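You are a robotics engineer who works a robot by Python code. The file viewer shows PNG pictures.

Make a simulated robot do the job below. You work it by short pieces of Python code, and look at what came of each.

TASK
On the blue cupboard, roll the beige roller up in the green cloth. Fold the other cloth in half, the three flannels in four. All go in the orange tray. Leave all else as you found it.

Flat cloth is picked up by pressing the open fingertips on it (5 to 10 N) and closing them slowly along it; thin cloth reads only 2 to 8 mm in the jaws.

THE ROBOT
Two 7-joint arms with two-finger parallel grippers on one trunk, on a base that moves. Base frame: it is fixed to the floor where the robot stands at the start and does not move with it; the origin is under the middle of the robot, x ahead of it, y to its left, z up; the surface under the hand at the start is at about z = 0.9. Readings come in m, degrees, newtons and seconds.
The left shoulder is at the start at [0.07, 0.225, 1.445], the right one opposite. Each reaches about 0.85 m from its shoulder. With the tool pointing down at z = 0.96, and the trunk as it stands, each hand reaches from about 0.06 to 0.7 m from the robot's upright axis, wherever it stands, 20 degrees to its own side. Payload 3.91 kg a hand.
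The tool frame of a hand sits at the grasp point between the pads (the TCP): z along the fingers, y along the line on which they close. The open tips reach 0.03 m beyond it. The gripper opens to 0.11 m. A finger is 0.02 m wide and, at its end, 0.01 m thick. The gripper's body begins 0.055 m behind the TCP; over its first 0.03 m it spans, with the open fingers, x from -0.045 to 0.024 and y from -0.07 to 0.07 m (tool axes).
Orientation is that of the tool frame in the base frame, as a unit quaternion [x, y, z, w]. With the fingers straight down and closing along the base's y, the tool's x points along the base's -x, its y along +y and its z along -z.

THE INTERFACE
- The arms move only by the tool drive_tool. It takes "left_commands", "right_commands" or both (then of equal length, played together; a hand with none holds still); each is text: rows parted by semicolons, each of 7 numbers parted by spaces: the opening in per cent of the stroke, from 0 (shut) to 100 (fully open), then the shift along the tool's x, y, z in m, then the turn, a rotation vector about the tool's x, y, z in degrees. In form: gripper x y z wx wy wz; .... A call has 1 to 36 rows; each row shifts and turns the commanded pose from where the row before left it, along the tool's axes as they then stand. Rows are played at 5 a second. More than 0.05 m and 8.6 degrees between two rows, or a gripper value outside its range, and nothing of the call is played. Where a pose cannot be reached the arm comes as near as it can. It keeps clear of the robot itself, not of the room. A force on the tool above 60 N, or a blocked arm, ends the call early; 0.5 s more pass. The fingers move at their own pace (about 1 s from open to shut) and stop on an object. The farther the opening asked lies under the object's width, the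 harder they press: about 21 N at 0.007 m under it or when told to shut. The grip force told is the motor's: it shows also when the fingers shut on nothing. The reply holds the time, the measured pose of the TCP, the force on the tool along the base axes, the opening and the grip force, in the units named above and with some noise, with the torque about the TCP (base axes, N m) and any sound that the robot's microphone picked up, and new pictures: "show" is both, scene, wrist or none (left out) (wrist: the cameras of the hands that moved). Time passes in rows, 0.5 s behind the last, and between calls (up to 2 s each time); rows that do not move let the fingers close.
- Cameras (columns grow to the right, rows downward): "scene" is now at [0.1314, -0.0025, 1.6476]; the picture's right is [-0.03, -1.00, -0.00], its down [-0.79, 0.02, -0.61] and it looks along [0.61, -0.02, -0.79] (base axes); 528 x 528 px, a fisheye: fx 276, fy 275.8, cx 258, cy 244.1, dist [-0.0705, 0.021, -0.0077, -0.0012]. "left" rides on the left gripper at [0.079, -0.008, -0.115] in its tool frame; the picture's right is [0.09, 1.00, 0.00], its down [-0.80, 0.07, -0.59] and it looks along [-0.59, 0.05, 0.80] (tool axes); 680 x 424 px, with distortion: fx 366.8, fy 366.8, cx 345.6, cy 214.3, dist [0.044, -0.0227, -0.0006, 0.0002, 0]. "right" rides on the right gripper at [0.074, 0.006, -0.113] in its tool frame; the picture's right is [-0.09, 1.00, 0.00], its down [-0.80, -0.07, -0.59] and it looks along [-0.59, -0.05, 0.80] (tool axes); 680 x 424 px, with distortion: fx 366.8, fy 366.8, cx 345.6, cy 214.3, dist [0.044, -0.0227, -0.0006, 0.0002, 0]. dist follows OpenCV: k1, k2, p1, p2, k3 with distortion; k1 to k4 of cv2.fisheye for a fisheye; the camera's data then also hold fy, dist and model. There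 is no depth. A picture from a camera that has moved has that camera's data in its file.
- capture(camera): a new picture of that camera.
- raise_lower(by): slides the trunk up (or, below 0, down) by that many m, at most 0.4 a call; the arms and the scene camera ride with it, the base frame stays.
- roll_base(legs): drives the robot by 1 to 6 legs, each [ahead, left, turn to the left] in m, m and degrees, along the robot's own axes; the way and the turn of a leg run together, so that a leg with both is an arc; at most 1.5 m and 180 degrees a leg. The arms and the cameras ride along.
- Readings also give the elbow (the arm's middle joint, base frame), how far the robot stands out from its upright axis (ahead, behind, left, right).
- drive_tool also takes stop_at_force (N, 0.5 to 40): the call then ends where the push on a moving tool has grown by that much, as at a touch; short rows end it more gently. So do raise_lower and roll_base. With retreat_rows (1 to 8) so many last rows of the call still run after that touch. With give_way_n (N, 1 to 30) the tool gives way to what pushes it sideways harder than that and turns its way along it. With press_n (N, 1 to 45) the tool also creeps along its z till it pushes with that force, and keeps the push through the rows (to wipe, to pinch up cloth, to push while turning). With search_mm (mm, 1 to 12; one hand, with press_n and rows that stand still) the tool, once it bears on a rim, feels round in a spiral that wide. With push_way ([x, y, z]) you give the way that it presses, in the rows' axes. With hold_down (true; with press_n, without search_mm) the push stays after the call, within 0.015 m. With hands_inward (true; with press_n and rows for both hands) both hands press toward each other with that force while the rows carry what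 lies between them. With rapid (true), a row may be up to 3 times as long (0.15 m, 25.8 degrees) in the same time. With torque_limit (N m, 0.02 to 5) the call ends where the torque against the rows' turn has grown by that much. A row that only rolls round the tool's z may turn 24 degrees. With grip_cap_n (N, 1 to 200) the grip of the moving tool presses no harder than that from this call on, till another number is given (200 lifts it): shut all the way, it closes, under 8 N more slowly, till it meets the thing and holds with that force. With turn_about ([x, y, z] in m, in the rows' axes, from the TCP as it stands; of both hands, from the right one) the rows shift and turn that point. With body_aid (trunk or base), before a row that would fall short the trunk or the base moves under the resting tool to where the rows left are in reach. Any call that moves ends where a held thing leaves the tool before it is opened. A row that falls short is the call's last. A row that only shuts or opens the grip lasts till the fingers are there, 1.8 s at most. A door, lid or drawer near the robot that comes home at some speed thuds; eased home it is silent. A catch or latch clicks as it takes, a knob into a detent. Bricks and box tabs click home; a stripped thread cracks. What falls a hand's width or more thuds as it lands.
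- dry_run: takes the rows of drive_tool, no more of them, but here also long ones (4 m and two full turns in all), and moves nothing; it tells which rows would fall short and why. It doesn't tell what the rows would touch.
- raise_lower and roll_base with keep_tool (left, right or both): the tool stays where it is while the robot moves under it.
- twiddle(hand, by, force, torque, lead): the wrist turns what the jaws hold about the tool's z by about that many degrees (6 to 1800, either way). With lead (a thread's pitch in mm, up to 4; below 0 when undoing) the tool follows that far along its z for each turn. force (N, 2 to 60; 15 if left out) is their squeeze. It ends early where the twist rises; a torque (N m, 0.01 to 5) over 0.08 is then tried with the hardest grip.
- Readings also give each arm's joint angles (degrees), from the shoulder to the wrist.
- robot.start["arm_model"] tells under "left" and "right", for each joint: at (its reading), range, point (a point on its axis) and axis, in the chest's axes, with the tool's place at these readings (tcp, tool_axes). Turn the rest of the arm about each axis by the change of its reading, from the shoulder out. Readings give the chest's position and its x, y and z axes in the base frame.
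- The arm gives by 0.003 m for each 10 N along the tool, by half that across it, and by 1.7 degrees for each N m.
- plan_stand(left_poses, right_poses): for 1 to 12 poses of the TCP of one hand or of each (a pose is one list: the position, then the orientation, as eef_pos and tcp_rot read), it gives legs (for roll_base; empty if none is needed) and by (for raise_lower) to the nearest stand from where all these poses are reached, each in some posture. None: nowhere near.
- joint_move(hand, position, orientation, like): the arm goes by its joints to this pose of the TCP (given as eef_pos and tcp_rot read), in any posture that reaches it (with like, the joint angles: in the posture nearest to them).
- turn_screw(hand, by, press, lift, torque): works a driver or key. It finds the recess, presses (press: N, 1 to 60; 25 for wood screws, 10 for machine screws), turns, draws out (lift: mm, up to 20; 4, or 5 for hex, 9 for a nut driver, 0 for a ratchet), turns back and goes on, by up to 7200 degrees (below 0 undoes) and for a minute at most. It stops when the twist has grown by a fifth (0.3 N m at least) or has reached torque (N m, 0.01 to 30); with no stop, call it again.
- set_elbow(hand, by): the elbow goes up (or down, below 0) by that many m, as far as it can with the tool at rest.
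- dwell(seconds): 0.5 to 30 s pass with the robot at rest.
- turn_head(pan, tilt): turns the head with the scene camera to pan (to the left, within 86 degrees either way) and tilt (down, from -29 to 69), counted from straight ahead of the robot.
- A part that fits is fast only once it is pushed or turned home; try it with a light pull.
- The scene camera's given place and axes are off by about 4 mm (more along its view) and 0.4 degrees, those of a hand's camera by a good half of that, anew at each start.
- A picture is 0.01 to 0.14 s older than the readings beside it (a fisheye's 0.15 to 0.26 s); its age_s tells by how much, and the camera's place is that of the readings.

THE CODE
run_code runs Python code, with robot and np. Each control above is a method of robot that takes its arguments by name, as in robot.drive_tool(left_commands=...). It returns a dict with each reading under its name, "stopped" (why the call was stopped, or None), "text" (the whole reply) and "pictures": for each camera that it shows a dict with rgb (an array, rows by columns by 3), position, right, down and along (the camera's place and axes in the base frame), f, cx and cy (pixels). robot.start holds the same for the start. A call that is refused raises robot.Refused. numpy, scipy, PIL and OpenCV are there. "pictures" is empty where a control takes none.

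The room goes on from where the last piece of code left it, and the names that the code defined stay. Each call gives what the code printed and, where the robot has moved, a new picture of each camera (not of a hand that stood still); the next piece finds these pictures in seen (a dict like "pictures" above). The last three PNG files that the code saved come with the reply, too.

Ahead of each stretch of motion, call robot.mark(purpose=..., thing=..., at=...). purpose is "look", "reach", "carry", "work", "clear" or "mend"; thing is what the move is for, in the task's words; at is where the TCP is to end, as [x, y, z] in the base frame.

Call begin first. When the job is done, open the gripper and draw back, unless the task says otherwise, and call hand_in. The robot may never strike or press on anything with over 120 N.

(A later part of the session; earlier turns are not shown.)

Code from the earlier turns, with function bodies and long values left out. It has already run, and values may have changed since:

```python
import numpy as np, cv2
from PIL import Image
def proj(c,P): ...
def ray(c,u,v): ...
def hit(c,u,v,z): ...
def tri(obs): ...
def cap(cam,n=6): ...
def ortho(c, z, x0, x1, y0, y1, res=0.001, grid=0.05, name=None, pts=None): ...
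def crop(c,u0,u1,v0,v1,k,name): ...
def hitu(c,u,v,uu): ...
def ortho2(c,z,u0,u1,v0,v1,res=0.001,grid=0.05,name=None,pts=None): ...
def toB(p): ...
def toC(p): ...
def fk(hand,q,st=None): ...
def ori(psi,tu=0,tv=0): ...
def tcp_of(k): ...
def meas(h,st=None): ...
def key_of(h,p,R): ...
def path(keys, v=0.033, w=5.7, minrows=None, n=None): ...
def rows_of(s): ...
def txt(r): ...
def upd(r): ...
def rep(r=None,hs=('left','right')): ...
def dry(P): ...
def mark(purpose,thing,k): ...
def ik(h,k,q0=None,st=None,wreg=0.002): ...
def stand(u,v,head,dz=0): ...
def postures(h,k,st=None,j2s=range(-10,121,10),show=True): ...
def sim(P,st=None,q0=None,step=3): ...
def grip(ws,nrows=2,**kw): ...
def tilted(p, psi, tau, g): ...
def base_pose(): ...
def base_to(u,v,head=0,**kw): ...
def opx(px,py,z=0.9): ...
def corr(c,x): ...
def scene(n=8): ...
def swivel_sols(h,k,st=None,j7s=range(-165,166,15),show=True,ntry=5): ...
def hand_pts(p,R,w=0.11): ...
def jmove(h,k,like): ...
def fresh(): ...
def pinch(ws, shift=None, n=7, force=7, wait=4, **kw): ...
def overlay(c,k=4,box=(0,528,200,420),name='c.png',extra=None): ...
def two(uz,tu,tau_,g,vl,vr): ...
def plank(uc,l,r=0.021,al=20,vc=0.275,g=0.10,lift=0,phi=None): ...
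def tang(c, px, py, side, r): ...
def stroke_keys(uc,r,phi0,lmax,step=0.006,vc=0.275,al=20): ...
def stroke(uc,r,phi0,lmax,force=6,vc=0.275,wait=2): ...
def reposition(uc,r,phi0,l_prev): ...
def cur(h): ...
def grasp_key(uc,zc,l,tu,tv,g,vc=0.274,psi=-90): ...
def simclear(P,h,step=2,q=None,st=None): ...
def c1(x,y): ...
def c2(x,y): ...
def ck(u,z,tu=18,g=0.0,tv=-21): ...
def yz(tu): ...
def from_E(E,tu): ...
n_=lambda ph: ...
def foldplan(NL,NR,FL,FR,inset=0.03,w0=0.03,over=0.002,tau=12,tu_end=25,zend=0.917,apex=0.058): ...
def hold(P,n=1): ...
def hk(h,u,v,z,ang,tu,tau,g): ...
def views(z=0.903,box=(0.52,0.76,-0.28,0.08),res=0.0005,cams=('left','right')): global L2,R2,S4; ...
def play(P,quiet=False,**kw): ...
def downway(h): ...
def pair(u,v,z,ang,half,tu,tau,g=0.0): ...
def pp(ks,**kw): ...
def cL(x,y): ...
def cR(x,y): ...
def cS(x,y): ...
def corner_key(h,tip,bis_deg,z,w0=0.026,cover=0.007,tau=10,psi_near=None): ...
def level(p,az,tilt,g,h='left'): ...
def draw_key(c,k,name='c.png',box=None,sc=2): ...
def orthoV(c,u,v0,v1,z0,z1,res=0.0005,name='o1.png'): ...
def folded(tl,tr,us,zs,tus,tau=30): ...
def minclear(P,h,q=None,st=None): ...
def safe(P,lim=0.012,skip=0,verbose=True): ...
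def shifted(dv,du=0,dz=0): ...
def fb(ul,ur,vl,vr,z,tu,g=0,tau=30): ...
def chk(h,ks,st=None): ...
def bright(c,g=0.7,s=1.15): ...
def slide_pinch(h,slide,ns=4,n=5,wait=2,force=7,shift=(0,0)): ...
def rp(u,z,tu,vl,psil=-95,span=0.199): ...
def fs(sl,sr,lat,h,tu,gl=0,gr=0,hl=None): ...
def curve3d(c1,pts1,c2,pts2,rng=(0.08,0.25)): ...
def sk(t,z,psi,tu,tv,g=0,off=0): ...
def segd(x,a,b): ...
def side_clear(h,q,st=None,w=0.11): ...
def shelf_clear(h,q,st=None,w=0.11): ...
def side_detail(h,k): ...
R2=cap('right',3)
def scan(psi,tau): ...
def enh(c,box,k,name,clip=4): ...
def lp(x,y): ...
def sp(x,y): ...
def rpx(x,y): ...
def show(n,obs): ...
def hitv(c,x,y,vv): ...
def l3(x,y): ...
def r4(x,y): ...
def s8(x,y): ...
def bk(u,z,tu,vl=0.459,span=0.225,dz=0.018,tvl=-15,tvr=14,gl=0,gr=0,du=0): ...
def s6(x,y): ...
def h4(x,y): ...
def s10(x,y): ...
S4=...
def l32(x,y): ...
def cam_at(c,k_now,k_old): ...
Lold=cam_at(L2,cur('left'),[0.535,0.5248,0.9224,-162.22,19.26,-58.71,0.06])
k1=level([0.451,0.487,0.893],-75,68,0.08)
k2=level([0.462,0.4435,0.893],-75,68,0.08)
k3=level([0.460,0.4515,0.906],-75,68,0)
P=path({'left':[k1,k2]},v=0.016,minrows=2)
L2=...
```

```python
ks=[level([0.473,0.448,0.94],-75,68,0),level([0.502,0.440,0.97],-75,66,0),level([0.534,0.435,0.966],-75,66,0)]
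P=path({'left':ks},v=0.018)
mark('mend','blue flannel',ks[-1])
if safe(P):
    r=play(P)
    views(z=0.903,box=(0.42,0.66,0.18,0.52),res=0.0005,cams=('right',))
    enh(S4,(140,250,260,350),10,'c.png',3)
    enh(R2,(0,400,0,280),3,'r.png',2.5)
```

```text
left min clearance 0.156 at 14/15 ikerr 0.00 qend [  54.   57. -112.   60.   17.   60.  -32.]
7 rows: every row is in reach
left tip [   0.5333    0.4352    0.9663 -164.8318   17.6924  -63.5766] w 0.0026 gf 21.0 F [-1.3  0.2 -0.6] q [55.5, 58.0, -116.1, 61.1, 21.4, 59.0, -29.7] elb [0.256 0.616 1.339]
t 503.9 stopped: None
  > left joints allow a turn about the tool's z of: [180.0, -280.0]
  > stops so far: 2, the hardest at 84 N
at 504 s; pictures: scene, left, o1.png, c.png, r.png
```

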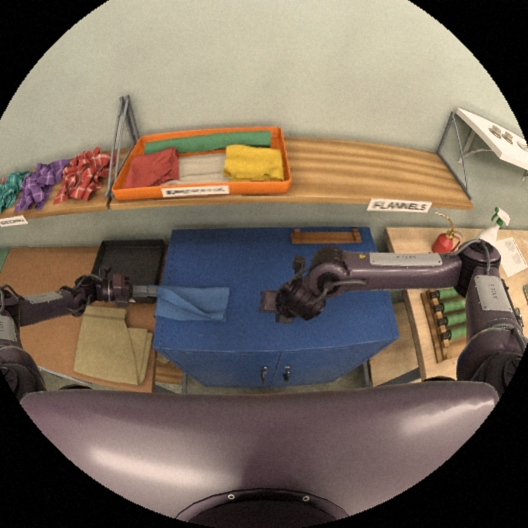

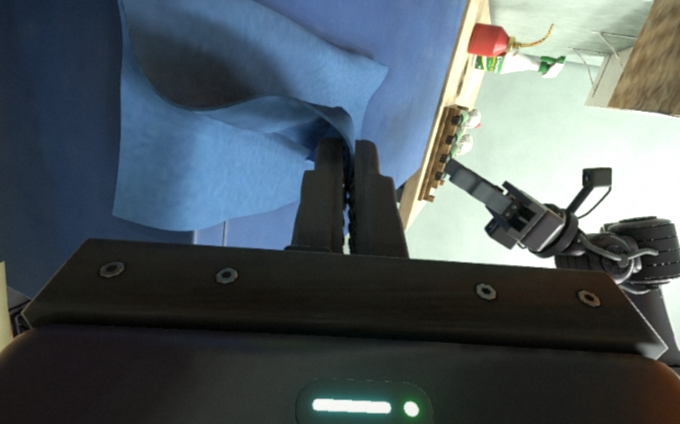

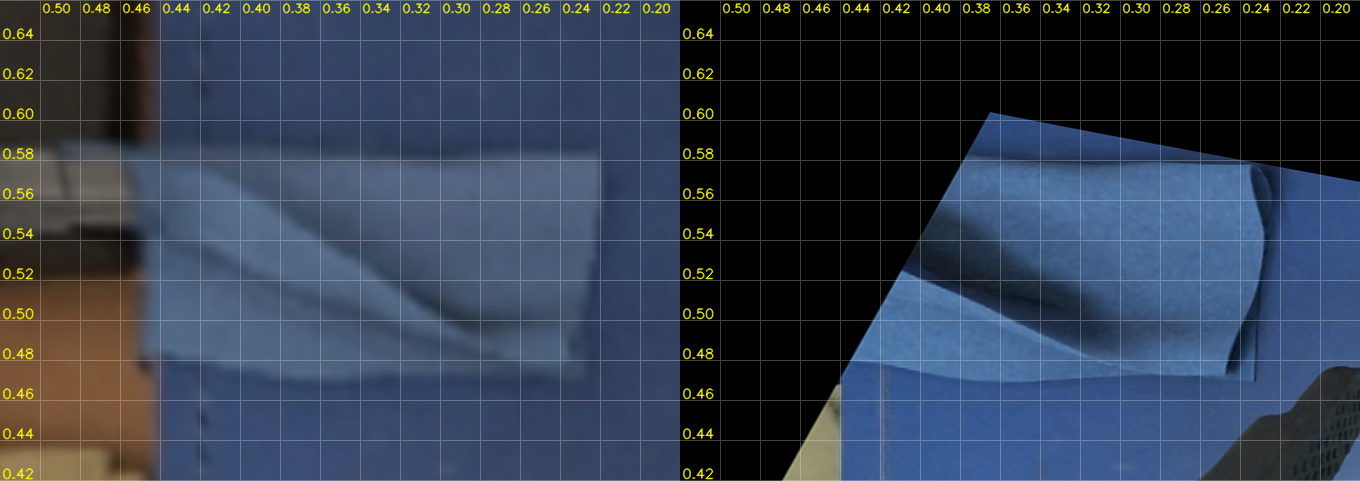

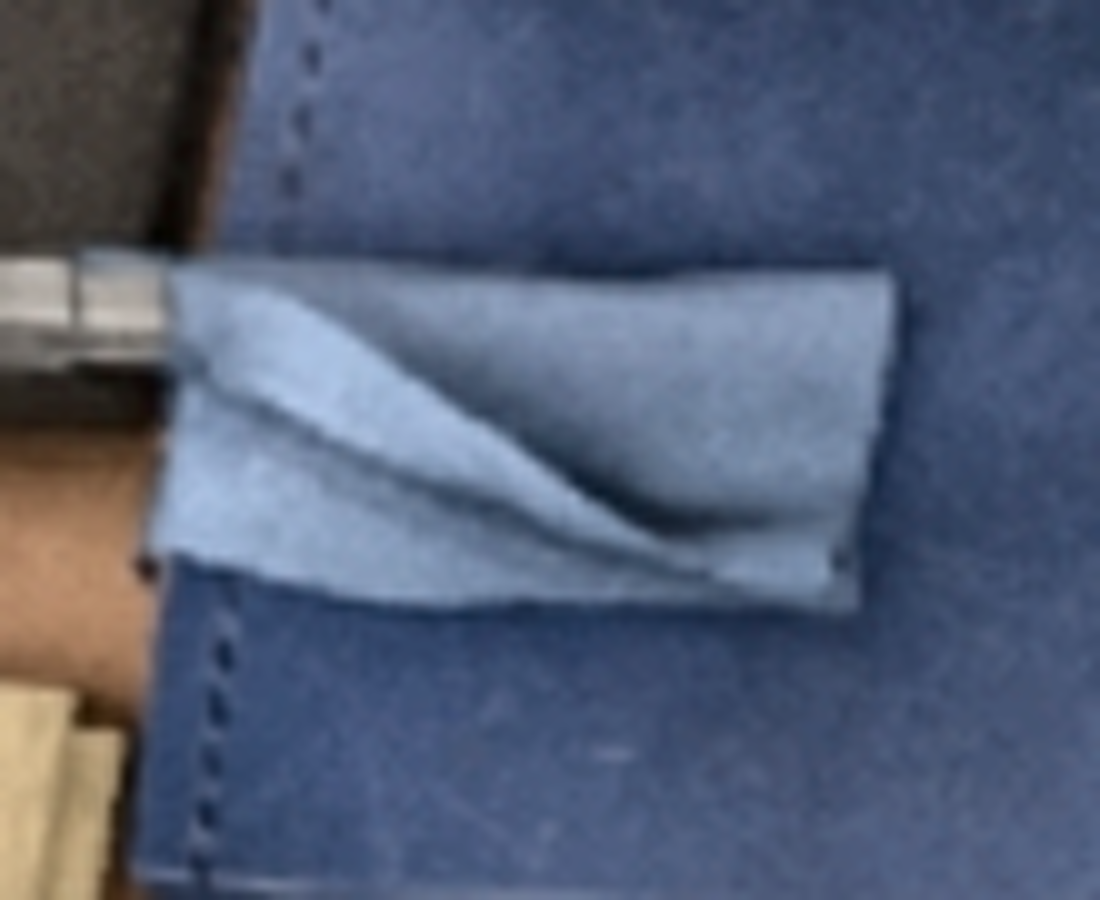

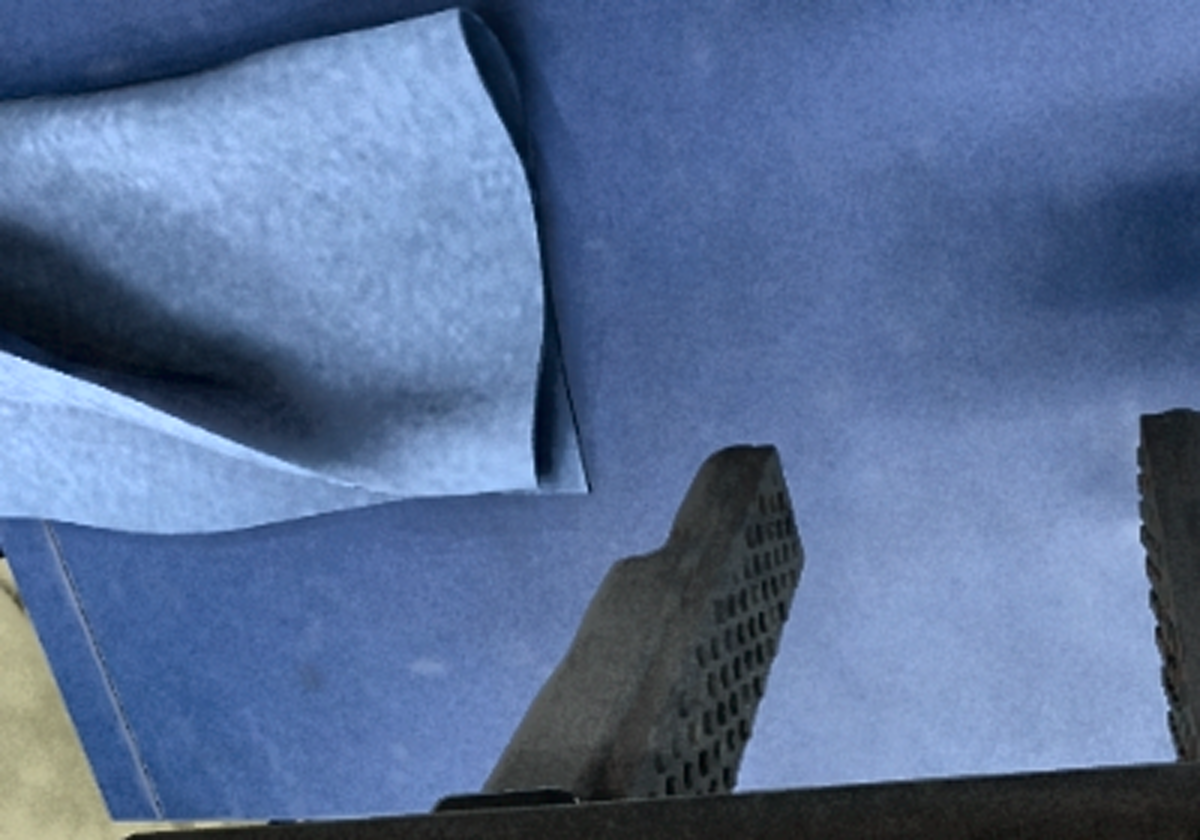

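```python
ks=[level([0.556,0.425,0.982],-75,64,0),level([0.586,0.408,0.985],-75,62,0)]
P=path({'left':ks},v=0.015)
mark('mend','blue flannel',ks[-1])
if safe(P):
    r=play(P)
    views(z=0.903,box=(0.42,0.66,0.18,0.52),res=0.0005,cams=('right',))
    enh(S4,(140,250,260,350),10,'c.png',3)
```

```text
left min clearance 0.104 at 10/11 ikerr 0.00 qend [  65.   52. -120.   60.   14.   55.  -28.]
5 rows: every row is in reach
left tip [   0.5873    0.4072    0.985  -165.049    15.9312  -59.935 ] w 0.0026 gf 20.8 F [-0.3 -0.5 -0.4] q [65.2, 53.1, -120.1, 60.7, 13.1, 55.2, -28.6] elb [0.289 0.601 1.355]
t 505.2 stopped: None
  > left joints allow a turn about the tool's z of: [170.0, -280.0]
  > stops so far: 2, the hardest at 84 N
at 505 s; pictures: scene, left, o1.png, c.png
```

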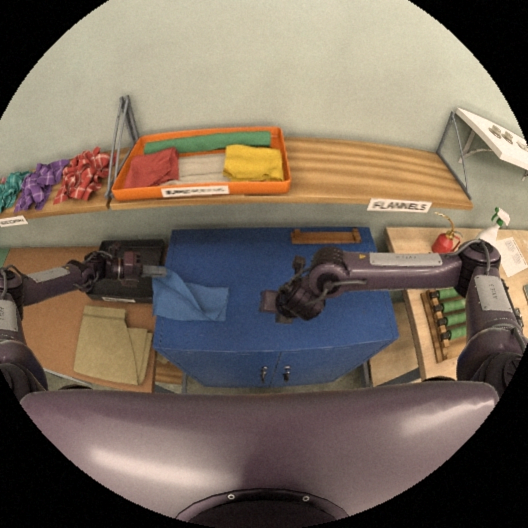

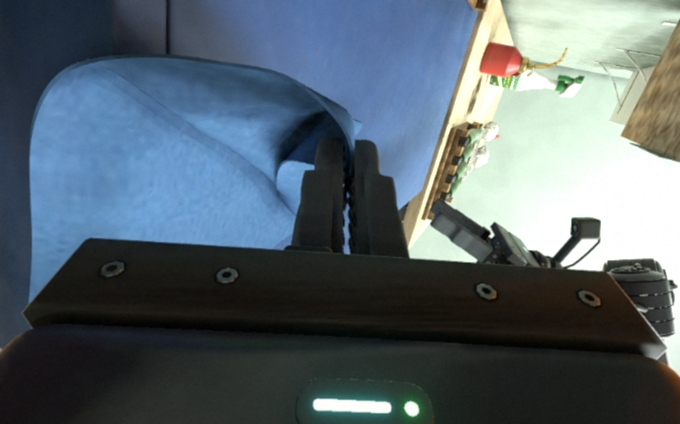

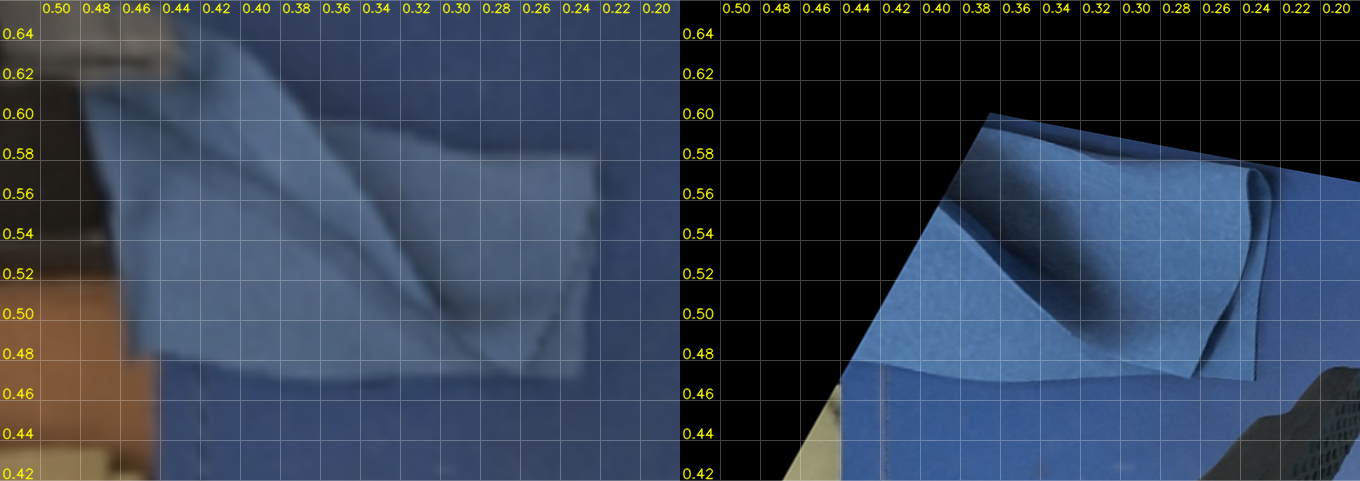

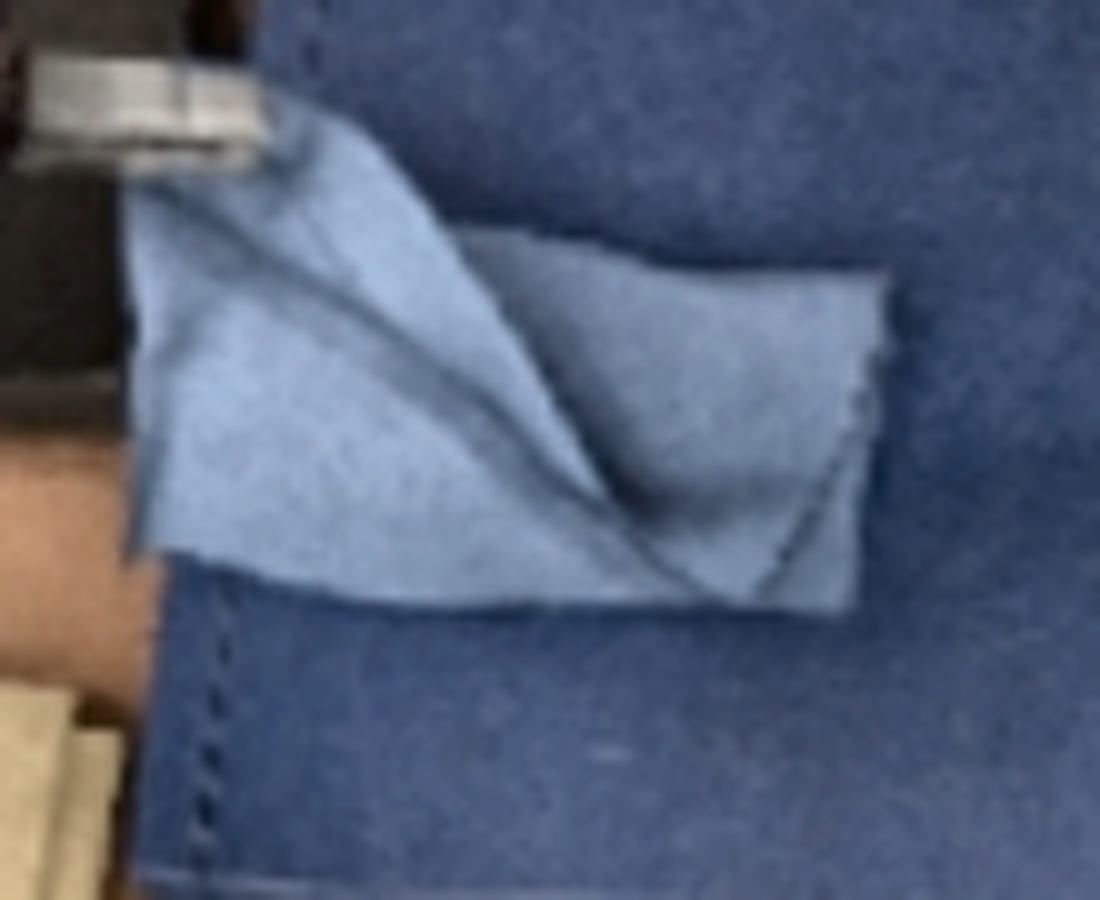

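```python
ks=[level([0.552,0.416,0.978],-75,64,0),level([0.518,0.434,0.952],-75,66,0),level([0.500,0.449,0.915],-75,68,0)]
P=path({'left':ks},v=0.017)
mark('mend','blue flannel',ks[-1])
if safe(P):
    r=play(P)
    views(z=0.903,box=(0.42,0.66,0.18,0.52),res=0.0005,cams=('right',))
    enh(S4,(140,250,260,350),10,'c.png',3)
    enh(R2,(0,400,0,280),3,'r.png',2.5)
```

```text
left min clearance 0.104 at 0/17 ikerr 0.00 qend [  40.   51. -104.   45.   26.   68.  -30.]
8 rows: every row is in reach
left tip [   0.4995    0.4489    0.9144 -165.2884   17.1148  -65.5893] w 0.0026 gf 20.9 F [-1.7 -0.6 -2.5] q [40.0, 51.6, -104.9, 46.8, 25.5, 67.1, -30.8] elb [0.244 0.594 1.288]
t 507.3 stopped: None
  > left joints allow a turn about the tool's z of: [180.0, -280.0]
  > stops so far: 2, the hardest at 84 N
at 507 s; pictures: scene, left, o1.png, c.png, r.png
```

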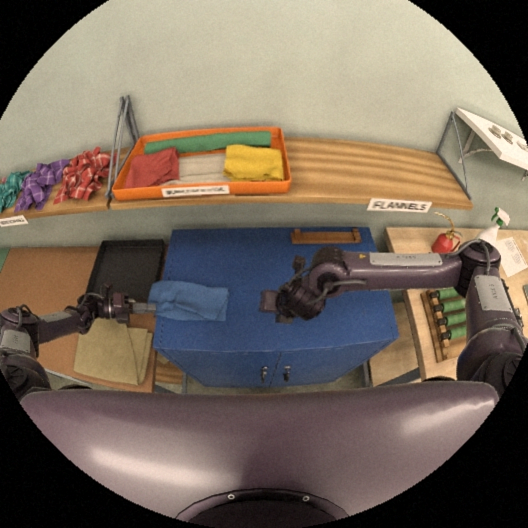

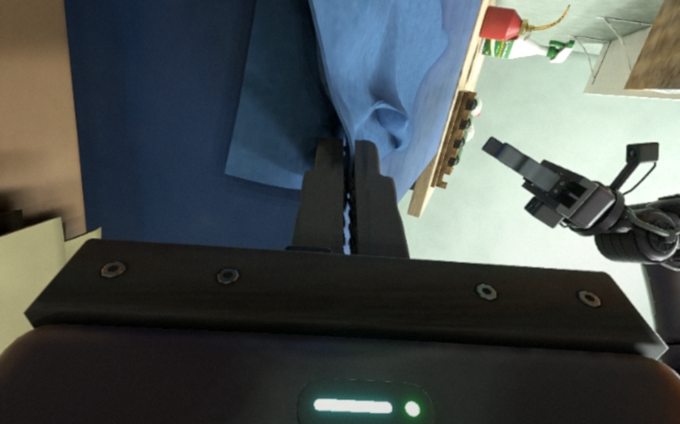

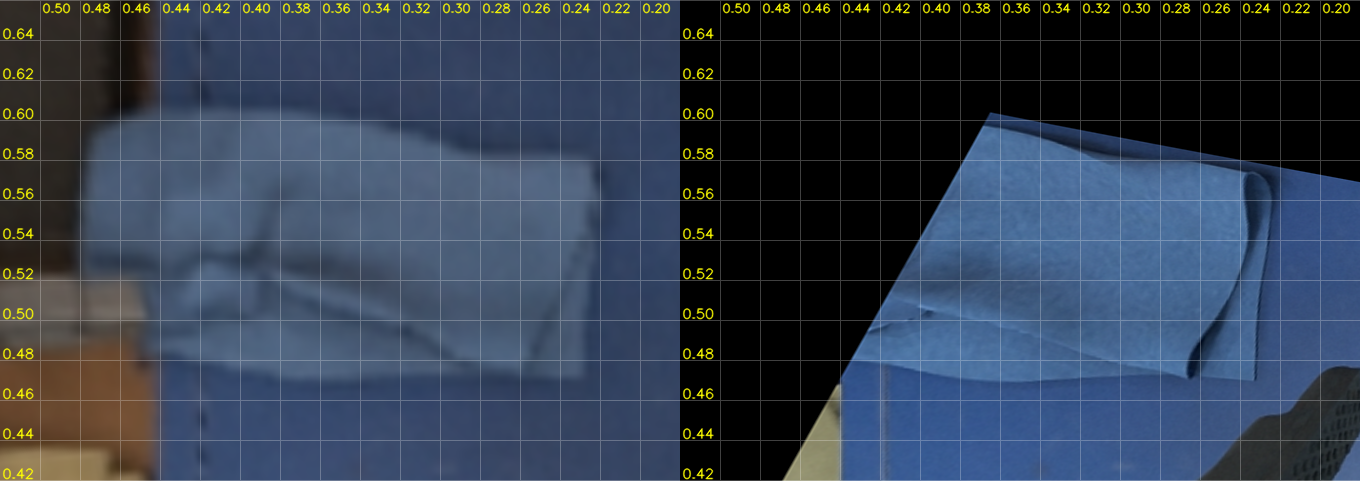

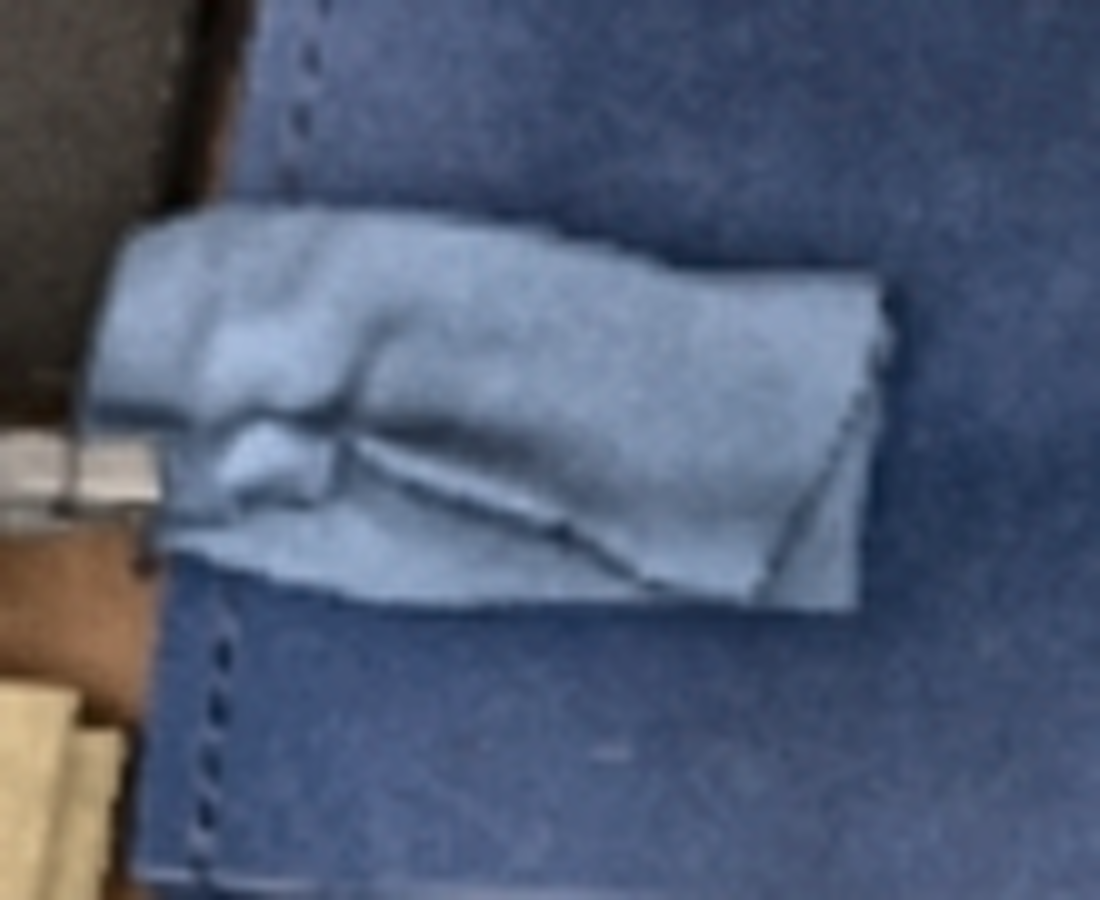

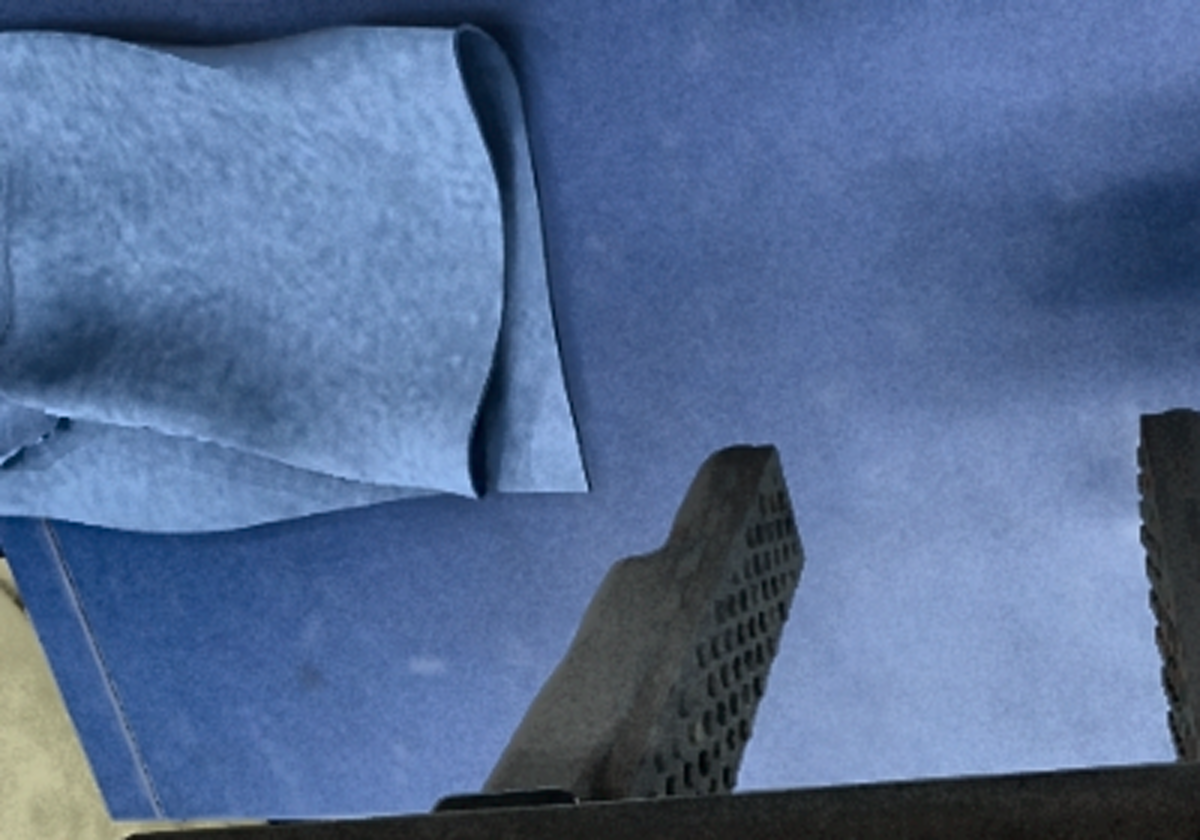

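```python
Lk=[[0.492,0.435,0.98,-165,18,-56,0],[0.472,0.395,1.10,-165,20,-40,0],[0.462,0.355,1.21,-165,24,-29,0],[0.462,0.335,1.275,-165,27,-24,0]]
Rk=[[0.468,0.095,1.02,174,19,24,0.05],[0.456,0.09,1.07,172,17,46,0.05],[0.448,0.09,1.11,171,15,66,0.05],level([0.445,0.095,1.13],80,77,0.05,'right')]
chk('left',Lk); chk('right',Rk)
P=path({'left':Lk,'right':Rk},v=0.028,w=6.5)
mark('mend','blue flannel',Lk[-1])
if safe(P):
    r=play(P)
```

```text
[   0.492    0.435    0.98  -165.      18.     -56.       0.   ] [  62.   70. -116.   81.    1.   47.  -47.] 0.0 clr 0.15 [[0.22, 0.65, 1.38], [0.39, 0.63, 1.15]]
[   0.472    0.395    1.1   -165.      20.     -40.       0.   ] [  75.   90. -102.  117.  -31.   17.  -49.] 0.0 clr 0.064 [[0.13, 0.67, 1.44], [0.37, 0.56, 1.32]]
[   0.462    0.355    1.21  -165.      24.     -29.       0.   ] [ 88.  93. -89. 137. -52.   4. -30.] 0.0 clr 0.11 [[0.12, 0.67, 1.44], [0.34, 0.49, 1.44]]
[   0.462    0.335    1.275 -165.      27.     -24.       0.   ] [ 98.  86. -80. 141. -66.   4. -15.] 0.0 clr 0.121 [[0.16, 0.67, 1.45], [0.33, 0.45, 1.51]]
[  0.468   0.095   1.02  174.     19.     24.      0.05 ] [ 65.  51. -99. 117. -36. -29. -37.] 0.0 clr 0.089 [[0.31, -0.3, 1.36], [0.4, -0.04, 1.26]]
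[  0.456   0.09    1.07  172.     17.     46.      0.05 ] [ 61.  66. -97. 121. -20.  -4. -45.] 0.0 clr 0.085 [[0.24, -0.34, 1.38], [0.38, -0.12, 1.26]]
[  0.448   0.09    1.11  171.     15.     66.      0.05 ] [ 56.  71. -97. 118.  -7.  19. -45.] 0.0 clr 0.085 [[0.22, -0.35, 1.38], [0.37, -0.16, 1.24]]
[  0.445   0.095   1.13  170.     13.371  75.83    0.05 ] [ 53.  70. -96. 115.  -1.  30. -42.] 0.0 clr 0.085 [[0.22, -0.35, 1.37], [0.37, -0.17, 1.22]]
left min clearance 0.064 at 16/31 ikerr 0.00 qend [116.  86. -98. 142. -64.   5. -15.]
right min clearance 0.085 at 18/31 ikerr 0.00 qend [ 53.  70. -96. 115.  -1.  30. -42.]
15 rows: every row is in reach
left tip [   0.4623    0.3346    1.2754 -164.4945   27.0736  -23.9854] w 0.0026 gf 20.8 F [-2.  -0.9 -0.9] q [106.1, 86.8, -87.8, 142.3, -65.3, 4.9, -14.5] elb [0.153 0.668 1.457]
right tip [  0.4469   0.0939   1.1294 169.4164  13.6403  75.7715] w 0.0505 gf 0.2 F [-1.4 -0.4 -0.2] q [53.7, 70.6, -97.5, 115.2, 0.0, 29.1, -41.5] elb [ 0.217 -0.356  1.373]
t 511.4 stopped: None
  > left joints allow a turn about the tool's z of: [150.0, -180.0]
  > right joints allow a turn about the tool's z of: [220.0, -130.0]
  > stops so far: 2, the hardest at 84 N
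at 511 s; pictures: scene, right, left
```

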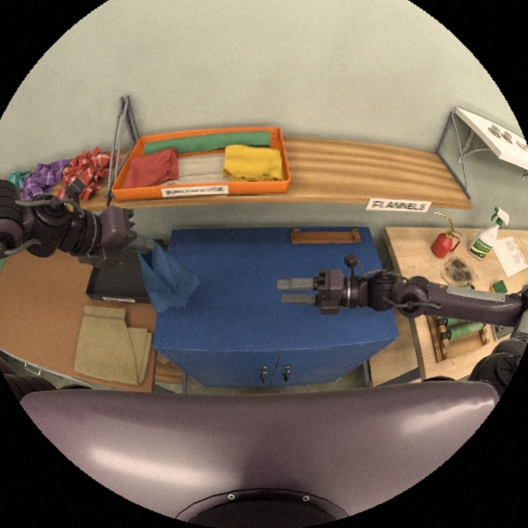

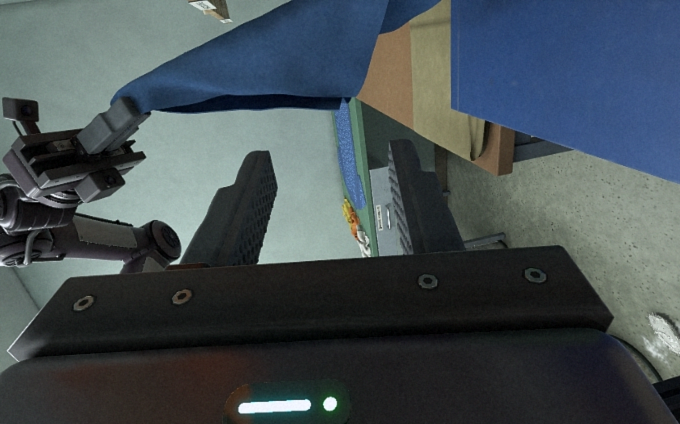

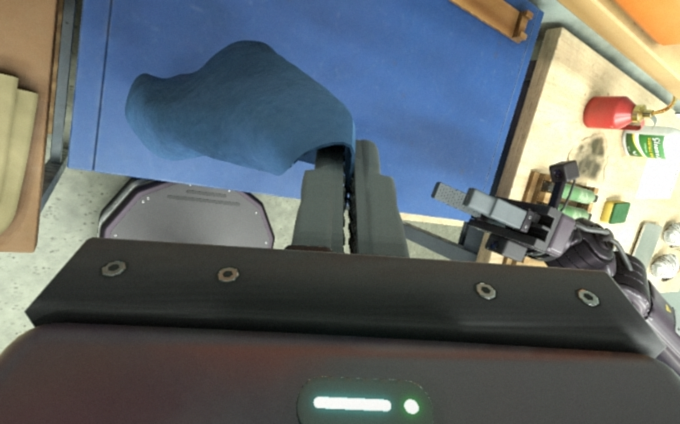

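```python
for i in range(14): robot.capture(camera='scene')
L3=cap('left',2); R3=cap('right',2); S=scene(4)
enh(S,(120,220,225,325),10,'c.png',3)
enh(L3,(100,400,20,220),4,'l.png',3)
im=bright(R3,0.6,1.3)['rgb'][:170,90:480]; Image.fromarray(cv2.resize(np.rot90(im,-1).copy(),None,fx=3.5,fy=3.5,interpolation=cv2.INTER_CUBIC)).save('r.png')
```

```text
at 514 s; pictures: c.png, l.png, r.png
```

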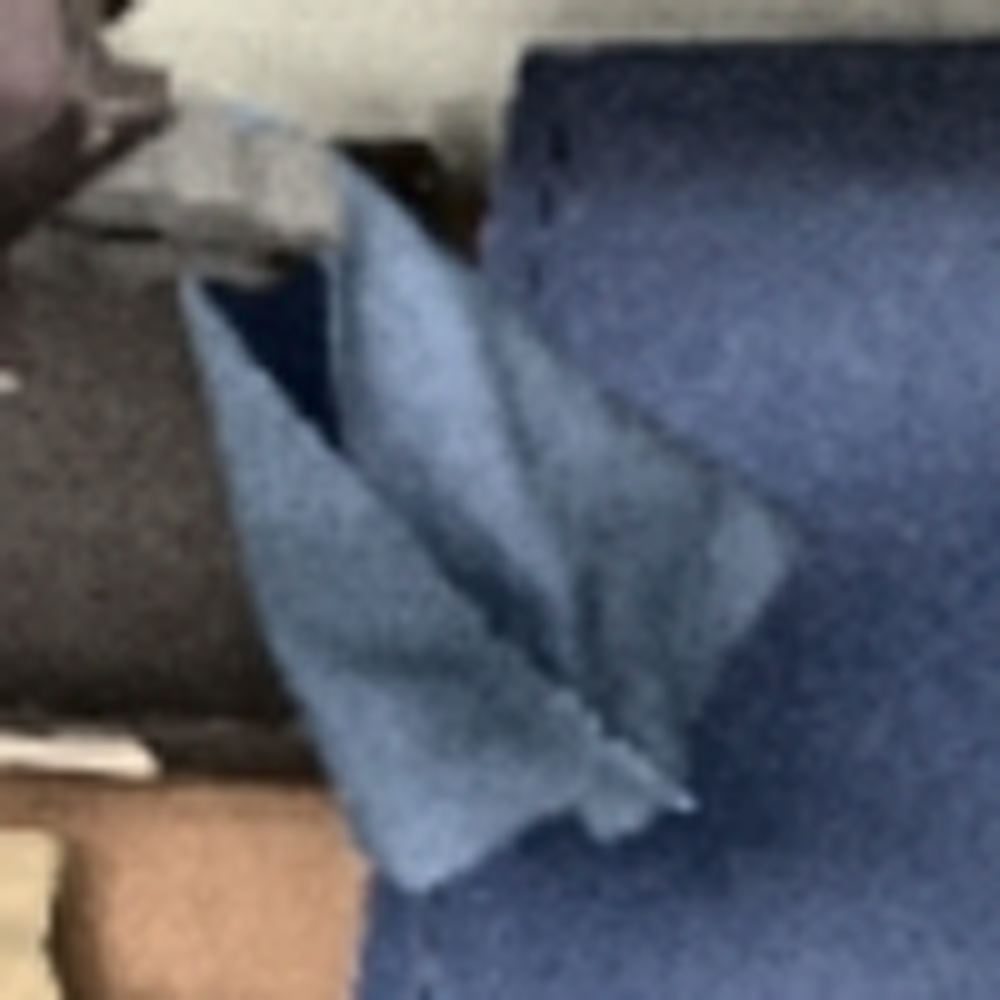

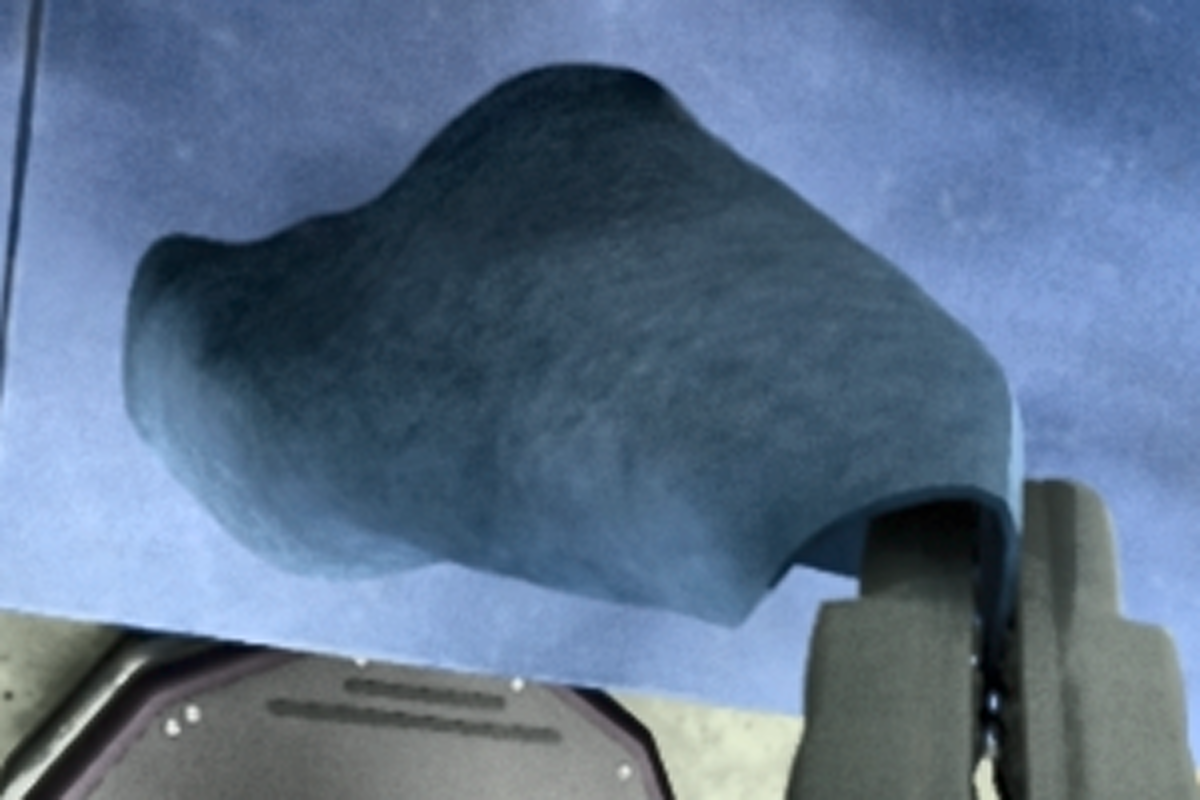

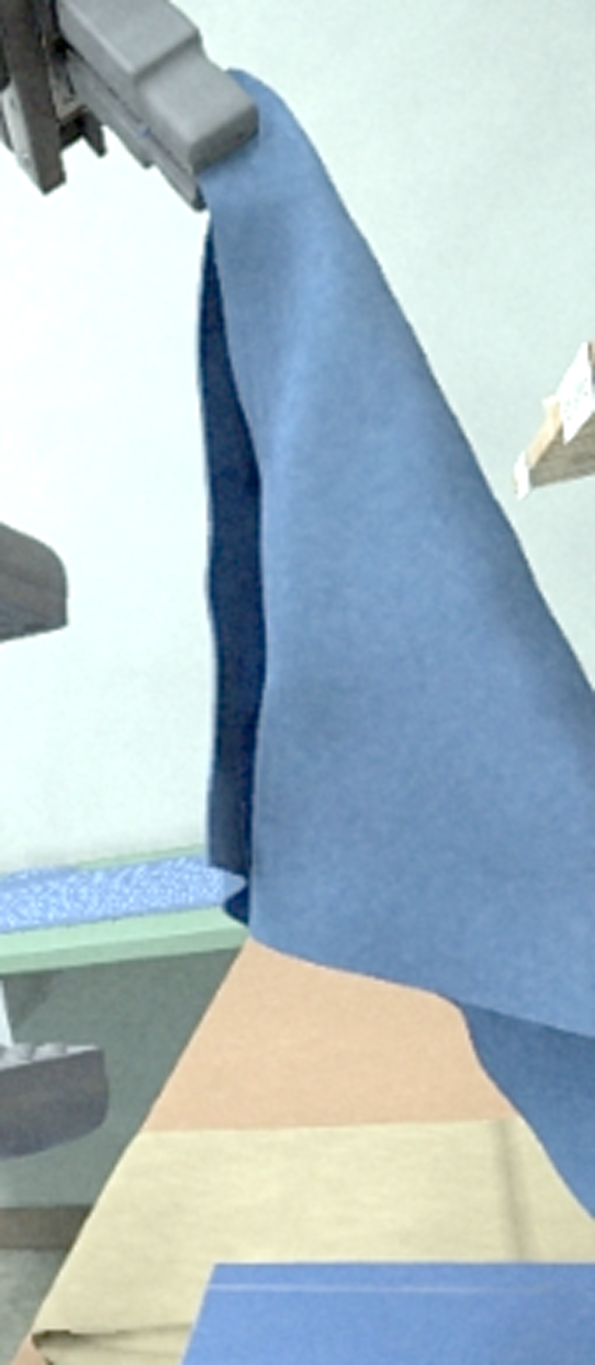

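```python
def rr_(x,y): return (90+y/3.5-0.5,169.5-x/3.5)
def s10(x,y): return (120+x/10-0.5,225+y/10-0.5)
G=cur('left')[:3]
for n1,p1 in(('B',(250,935)),('D',(210,865)),('lobe',(225,912))):
    for p2 in((692,805),(570,695),(600,740),(602,840),(415,890),(580,800)):
        show(n1+str(p2),[(R3,*rr_(*p1)),(S,*s10(*p2))])
print(toC(R3['position']))
```

```text
B(692, 805) [0.441 0.294 1.072] [array([-1. , -1.3]), array([0.2, 0.6])] dist 0.209
B(570, 695) [0.45  0.32  1.075] [array([-11.2, -14. ]), array([2. , 7.1])] dist 0.201
B(600, 740) [0.446 0.314 1.073] [array([-7.2, -9.4]), array([1.3, 4.7])] dist 0.204
B(602, 840) [0.436 0.318 1.066] [array([0.1, 0.2]), array([-0. , -0.1])] dist 0.212
B(415, 890) [0.426 0.369 1.054] [array([0.6, 0.9]), array([-0.1, -0.5])] dist 0.227
B(580, 800) [0.44  0.322 1.068] [array([-3. , -4.1]), array([0.6, 2.1])] dist 0.209
D(692, 805) [0.433 0.289 1.092] [array([0.1, 0.2]), array([ 0. , -0.1])] dist 0.191
D(570, 695) [0.442 0.314 1.097] [array([-10. , -12.2]), array([1.7, 6.4])] dist 0.181
D(600, 740) [0.438 0.309 1.094] [array([-6.1, -7.7]), array([1., 4.])] dist 0.185
D(602, 840) [0.428 0.312 1.088] [array([1.1, 1.6]), array([-0.2, -0.8])] dist 0.192
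D(415, 890) [0.418 0.359 1.08 ] [array([1.6, 2.3]), array([-0.3, -1.3])] dist 0.202
D(580, 800) [0.431 0.316 1.09 ] [array([-2. , -2.6]), array([0.4, 1.3])] dist 0.189
lobe(692, 805) [0.437 0.292 1.08 ] [array([-1.4, -1.9]), array([0.3, 0.9])] dist 0.202
lobe(570, 695) [0.446 0.317 1.083] [array([-11.6, -14.4]), array([2.1, 7.4])] dist 0.193
lobe(600, 740) [0.442 0.312 1.081] [array([-7.7, -9.8]), array([1.4, 5. ])] dist 0.197
lobe(602, 840) [0.431 0.315 1.074] [array([-0.4, -0.5]), array([0.1, 0.2])] dist 0.204
lobe(415, 890) [0.421 0.364 1.064] [array([0.2, 0.3]), array([-0. , -0.1])] dist 0.217
lobe(580, 800) [0.435 0.319 1.076] [array([-3.5, -4.6]), array([0.6, 2.4])] dist 0.202
[ 0.4973 -0.0598  1.1484]
at 514 s; pictures: none, as the robot has not moved
```

```python
Lk=[[0.462,0.335,1.275,-88,15,-58,0]]
chk('left',Lk)
P=path({'left':Lk},w=6.0)
mark('mend','blue flannel',Lk[-1])
if safe(P):
    r=play(P)
    for i in range(14): robot.capture(camera='scene')
    L3=cap('left',2); R3=cap('right',2); S=scene(4)
    enh(S,(120,220,225,325),10,'c.png',3)
    im=bright(R3,0.6,1.3)['rgb'][:200,90:480]; Image.fromarray(cv2.resize(np.rot90(im,-1).copy(),None,fx=3.5,fy=3.5,interpolation=cv2.INTER_CUBIC)).save('r.png')
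```

```text
[  0.462   0.335   1.275 -88.     15.    -58.      0.   ] [ 100.   96. -102.  125.  -40.   37.   48.] 0.0 clr 0.092 [[0.11, 0.67, 1.44], [0.37, 0.55, 1.43]]
left min clearance 0.092 at 30/31 ikerr 0.00 qend [  98.   95. -100.  125.  -40.   37.   48.]
15 rows: every row is in reach
left tip [  0.4618   0.3352   1.2763 -88.3426  14.7292 -58.063 ] w 0.0026 gf 21.5 F [0.9 0.8 0.1] q [99.4, 96.3, -100.5, 126.0, -40.6, 37.7, 48.1] elb [0.105 0.671 1.439]
t 517.0 stopped: None
  > left joints allow a turn about the tool's z of: [220.0, -120.0]
  > stops so far: 2, the hardest at 84 N
at 520 s; pictures: scene, left, c.png, r.png
```

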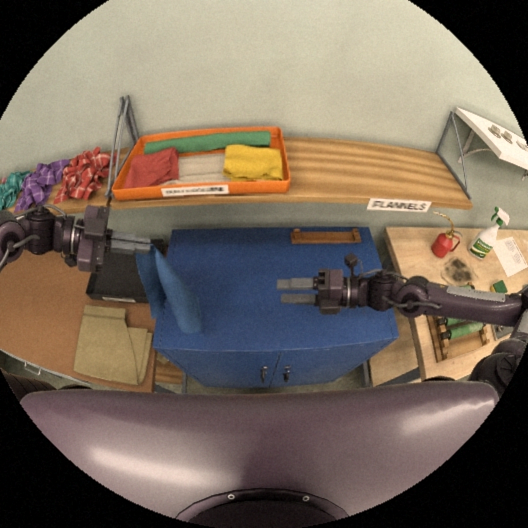

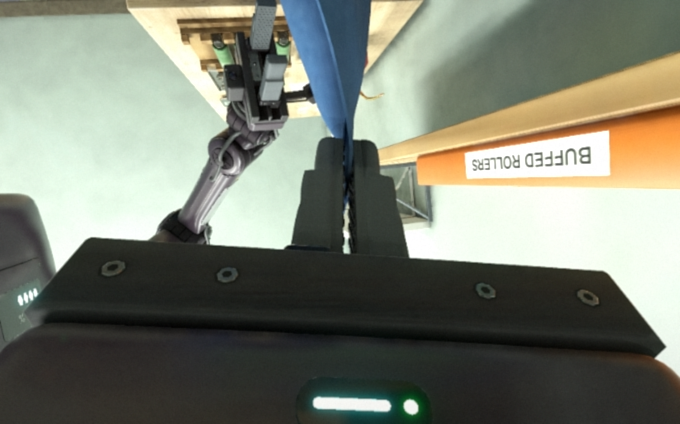

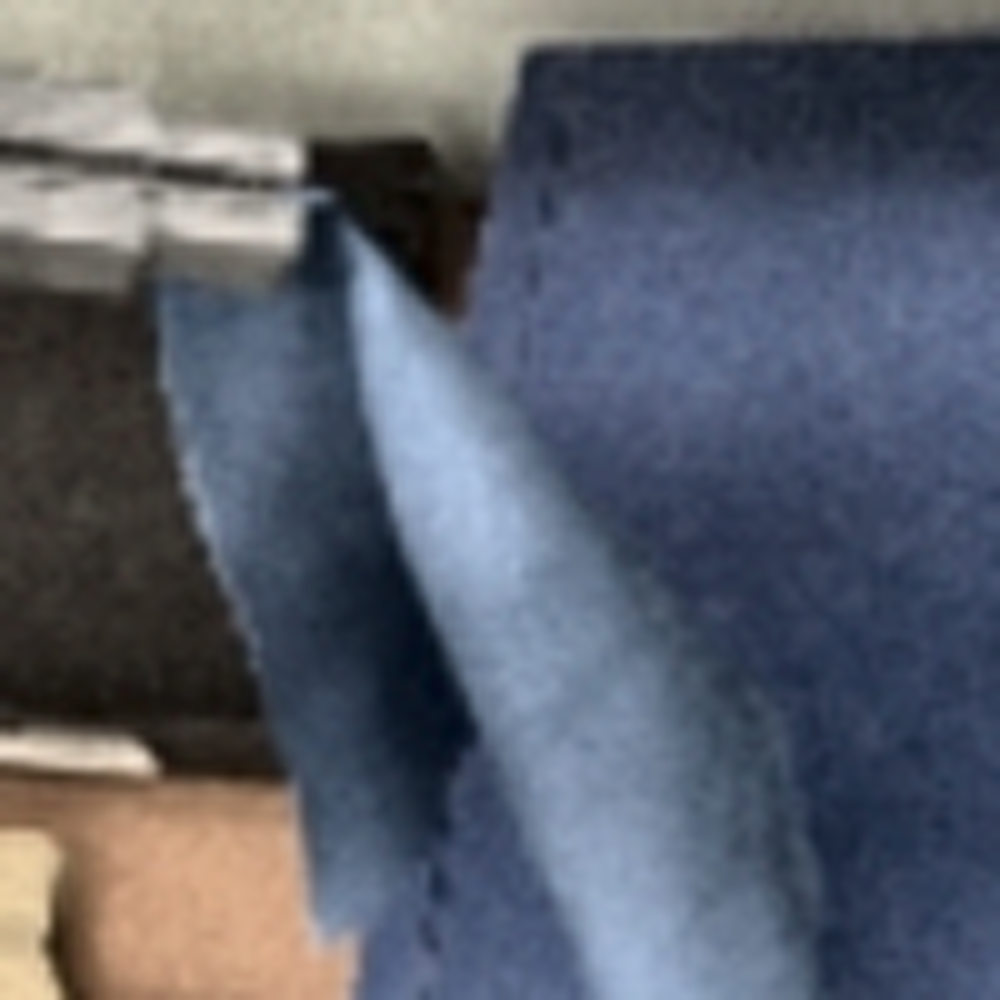

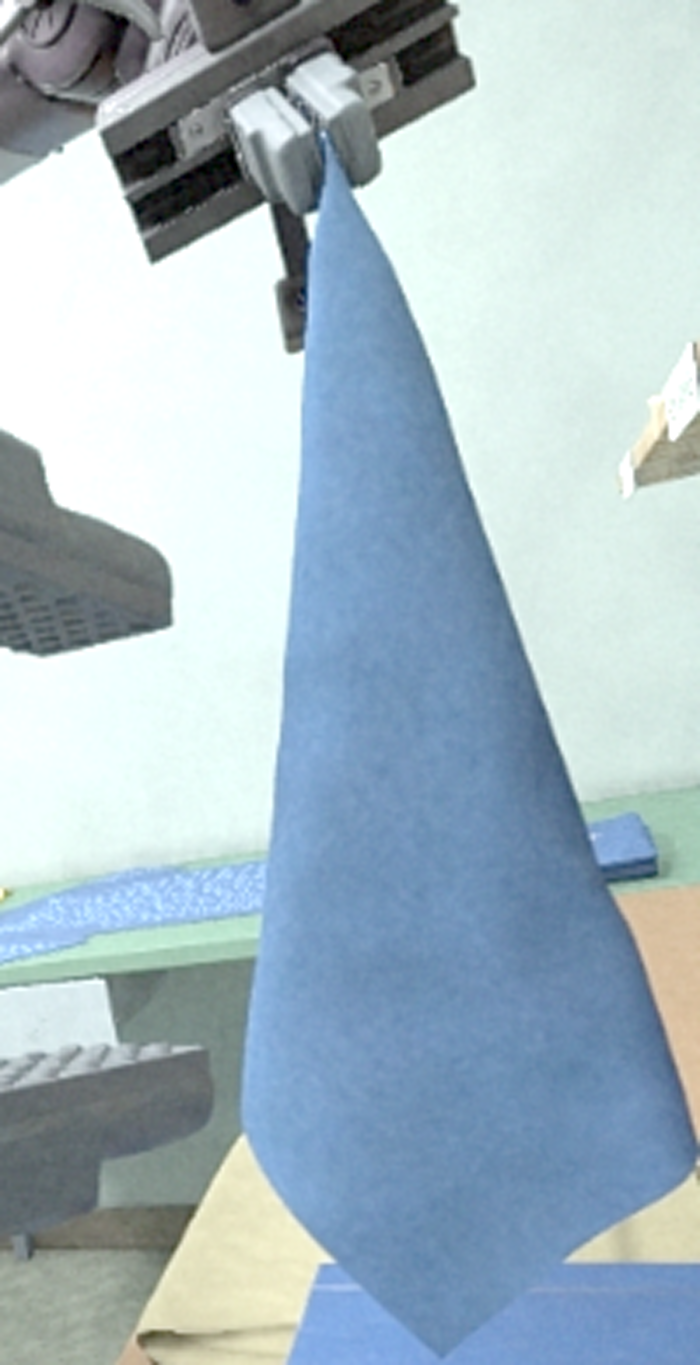

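```python
Lk=[[0.462,0.335,1.275,-72,20,-22,0]]
chk('left',Lk)
P=path({'left':Lk},w=4.5)
mark('mend','blue flannel',Lk[-1])
if safe(P):
    r=play(P)
    for i in range(14): robot.capture(camera='scene')
    L3=cap('left',2); R3=cap('right',2); S=scene(4)
    enh(S,(120,230,225,345),9,'c.png',3)
    im=bright(R3,0.6,1.3)['rgb'][:200,90:480]; Image.fromarray(cv2.resize(np.rot90(im,-1).copy(),None,fx=3.5,fy=3.5,interpolation=cv2.INTER_CUBIC)).save('r.png')
```

```text
[  0.462   0.335   1.275 -72.     20.    -22.      0.   ] [113.  79. -94. 136. -70.  11.  80.] 0.0 clr 0.12 [[0.19, 0.66, 1.47], [0.35, 0.44, 1.53]]
left min clearance 0.092 at 0/19 ikerr 0.00 qend [110.  79. -90. 136. -71.  11.  80.]
9 rows: every row is in reach
left tip [  0.4614   0.3349   1.2738 -71.9239  20.222  -21.7177] w 0.0026 gf 20.6 F [-0.9 -2.4  0.5] q [112.2, 80.2, -92.4, 137.5, -70.7, 10.3, 80.7] elb [0.184 0.663 1.472]
t 522.7 stopped: None
  > left joints allow a turn about the tool's z of: [250.0, -90.0]
  > stops so far: 2, the hardest at 84 N
at 524 s; pictures: scene, left, c.png, r.png
```

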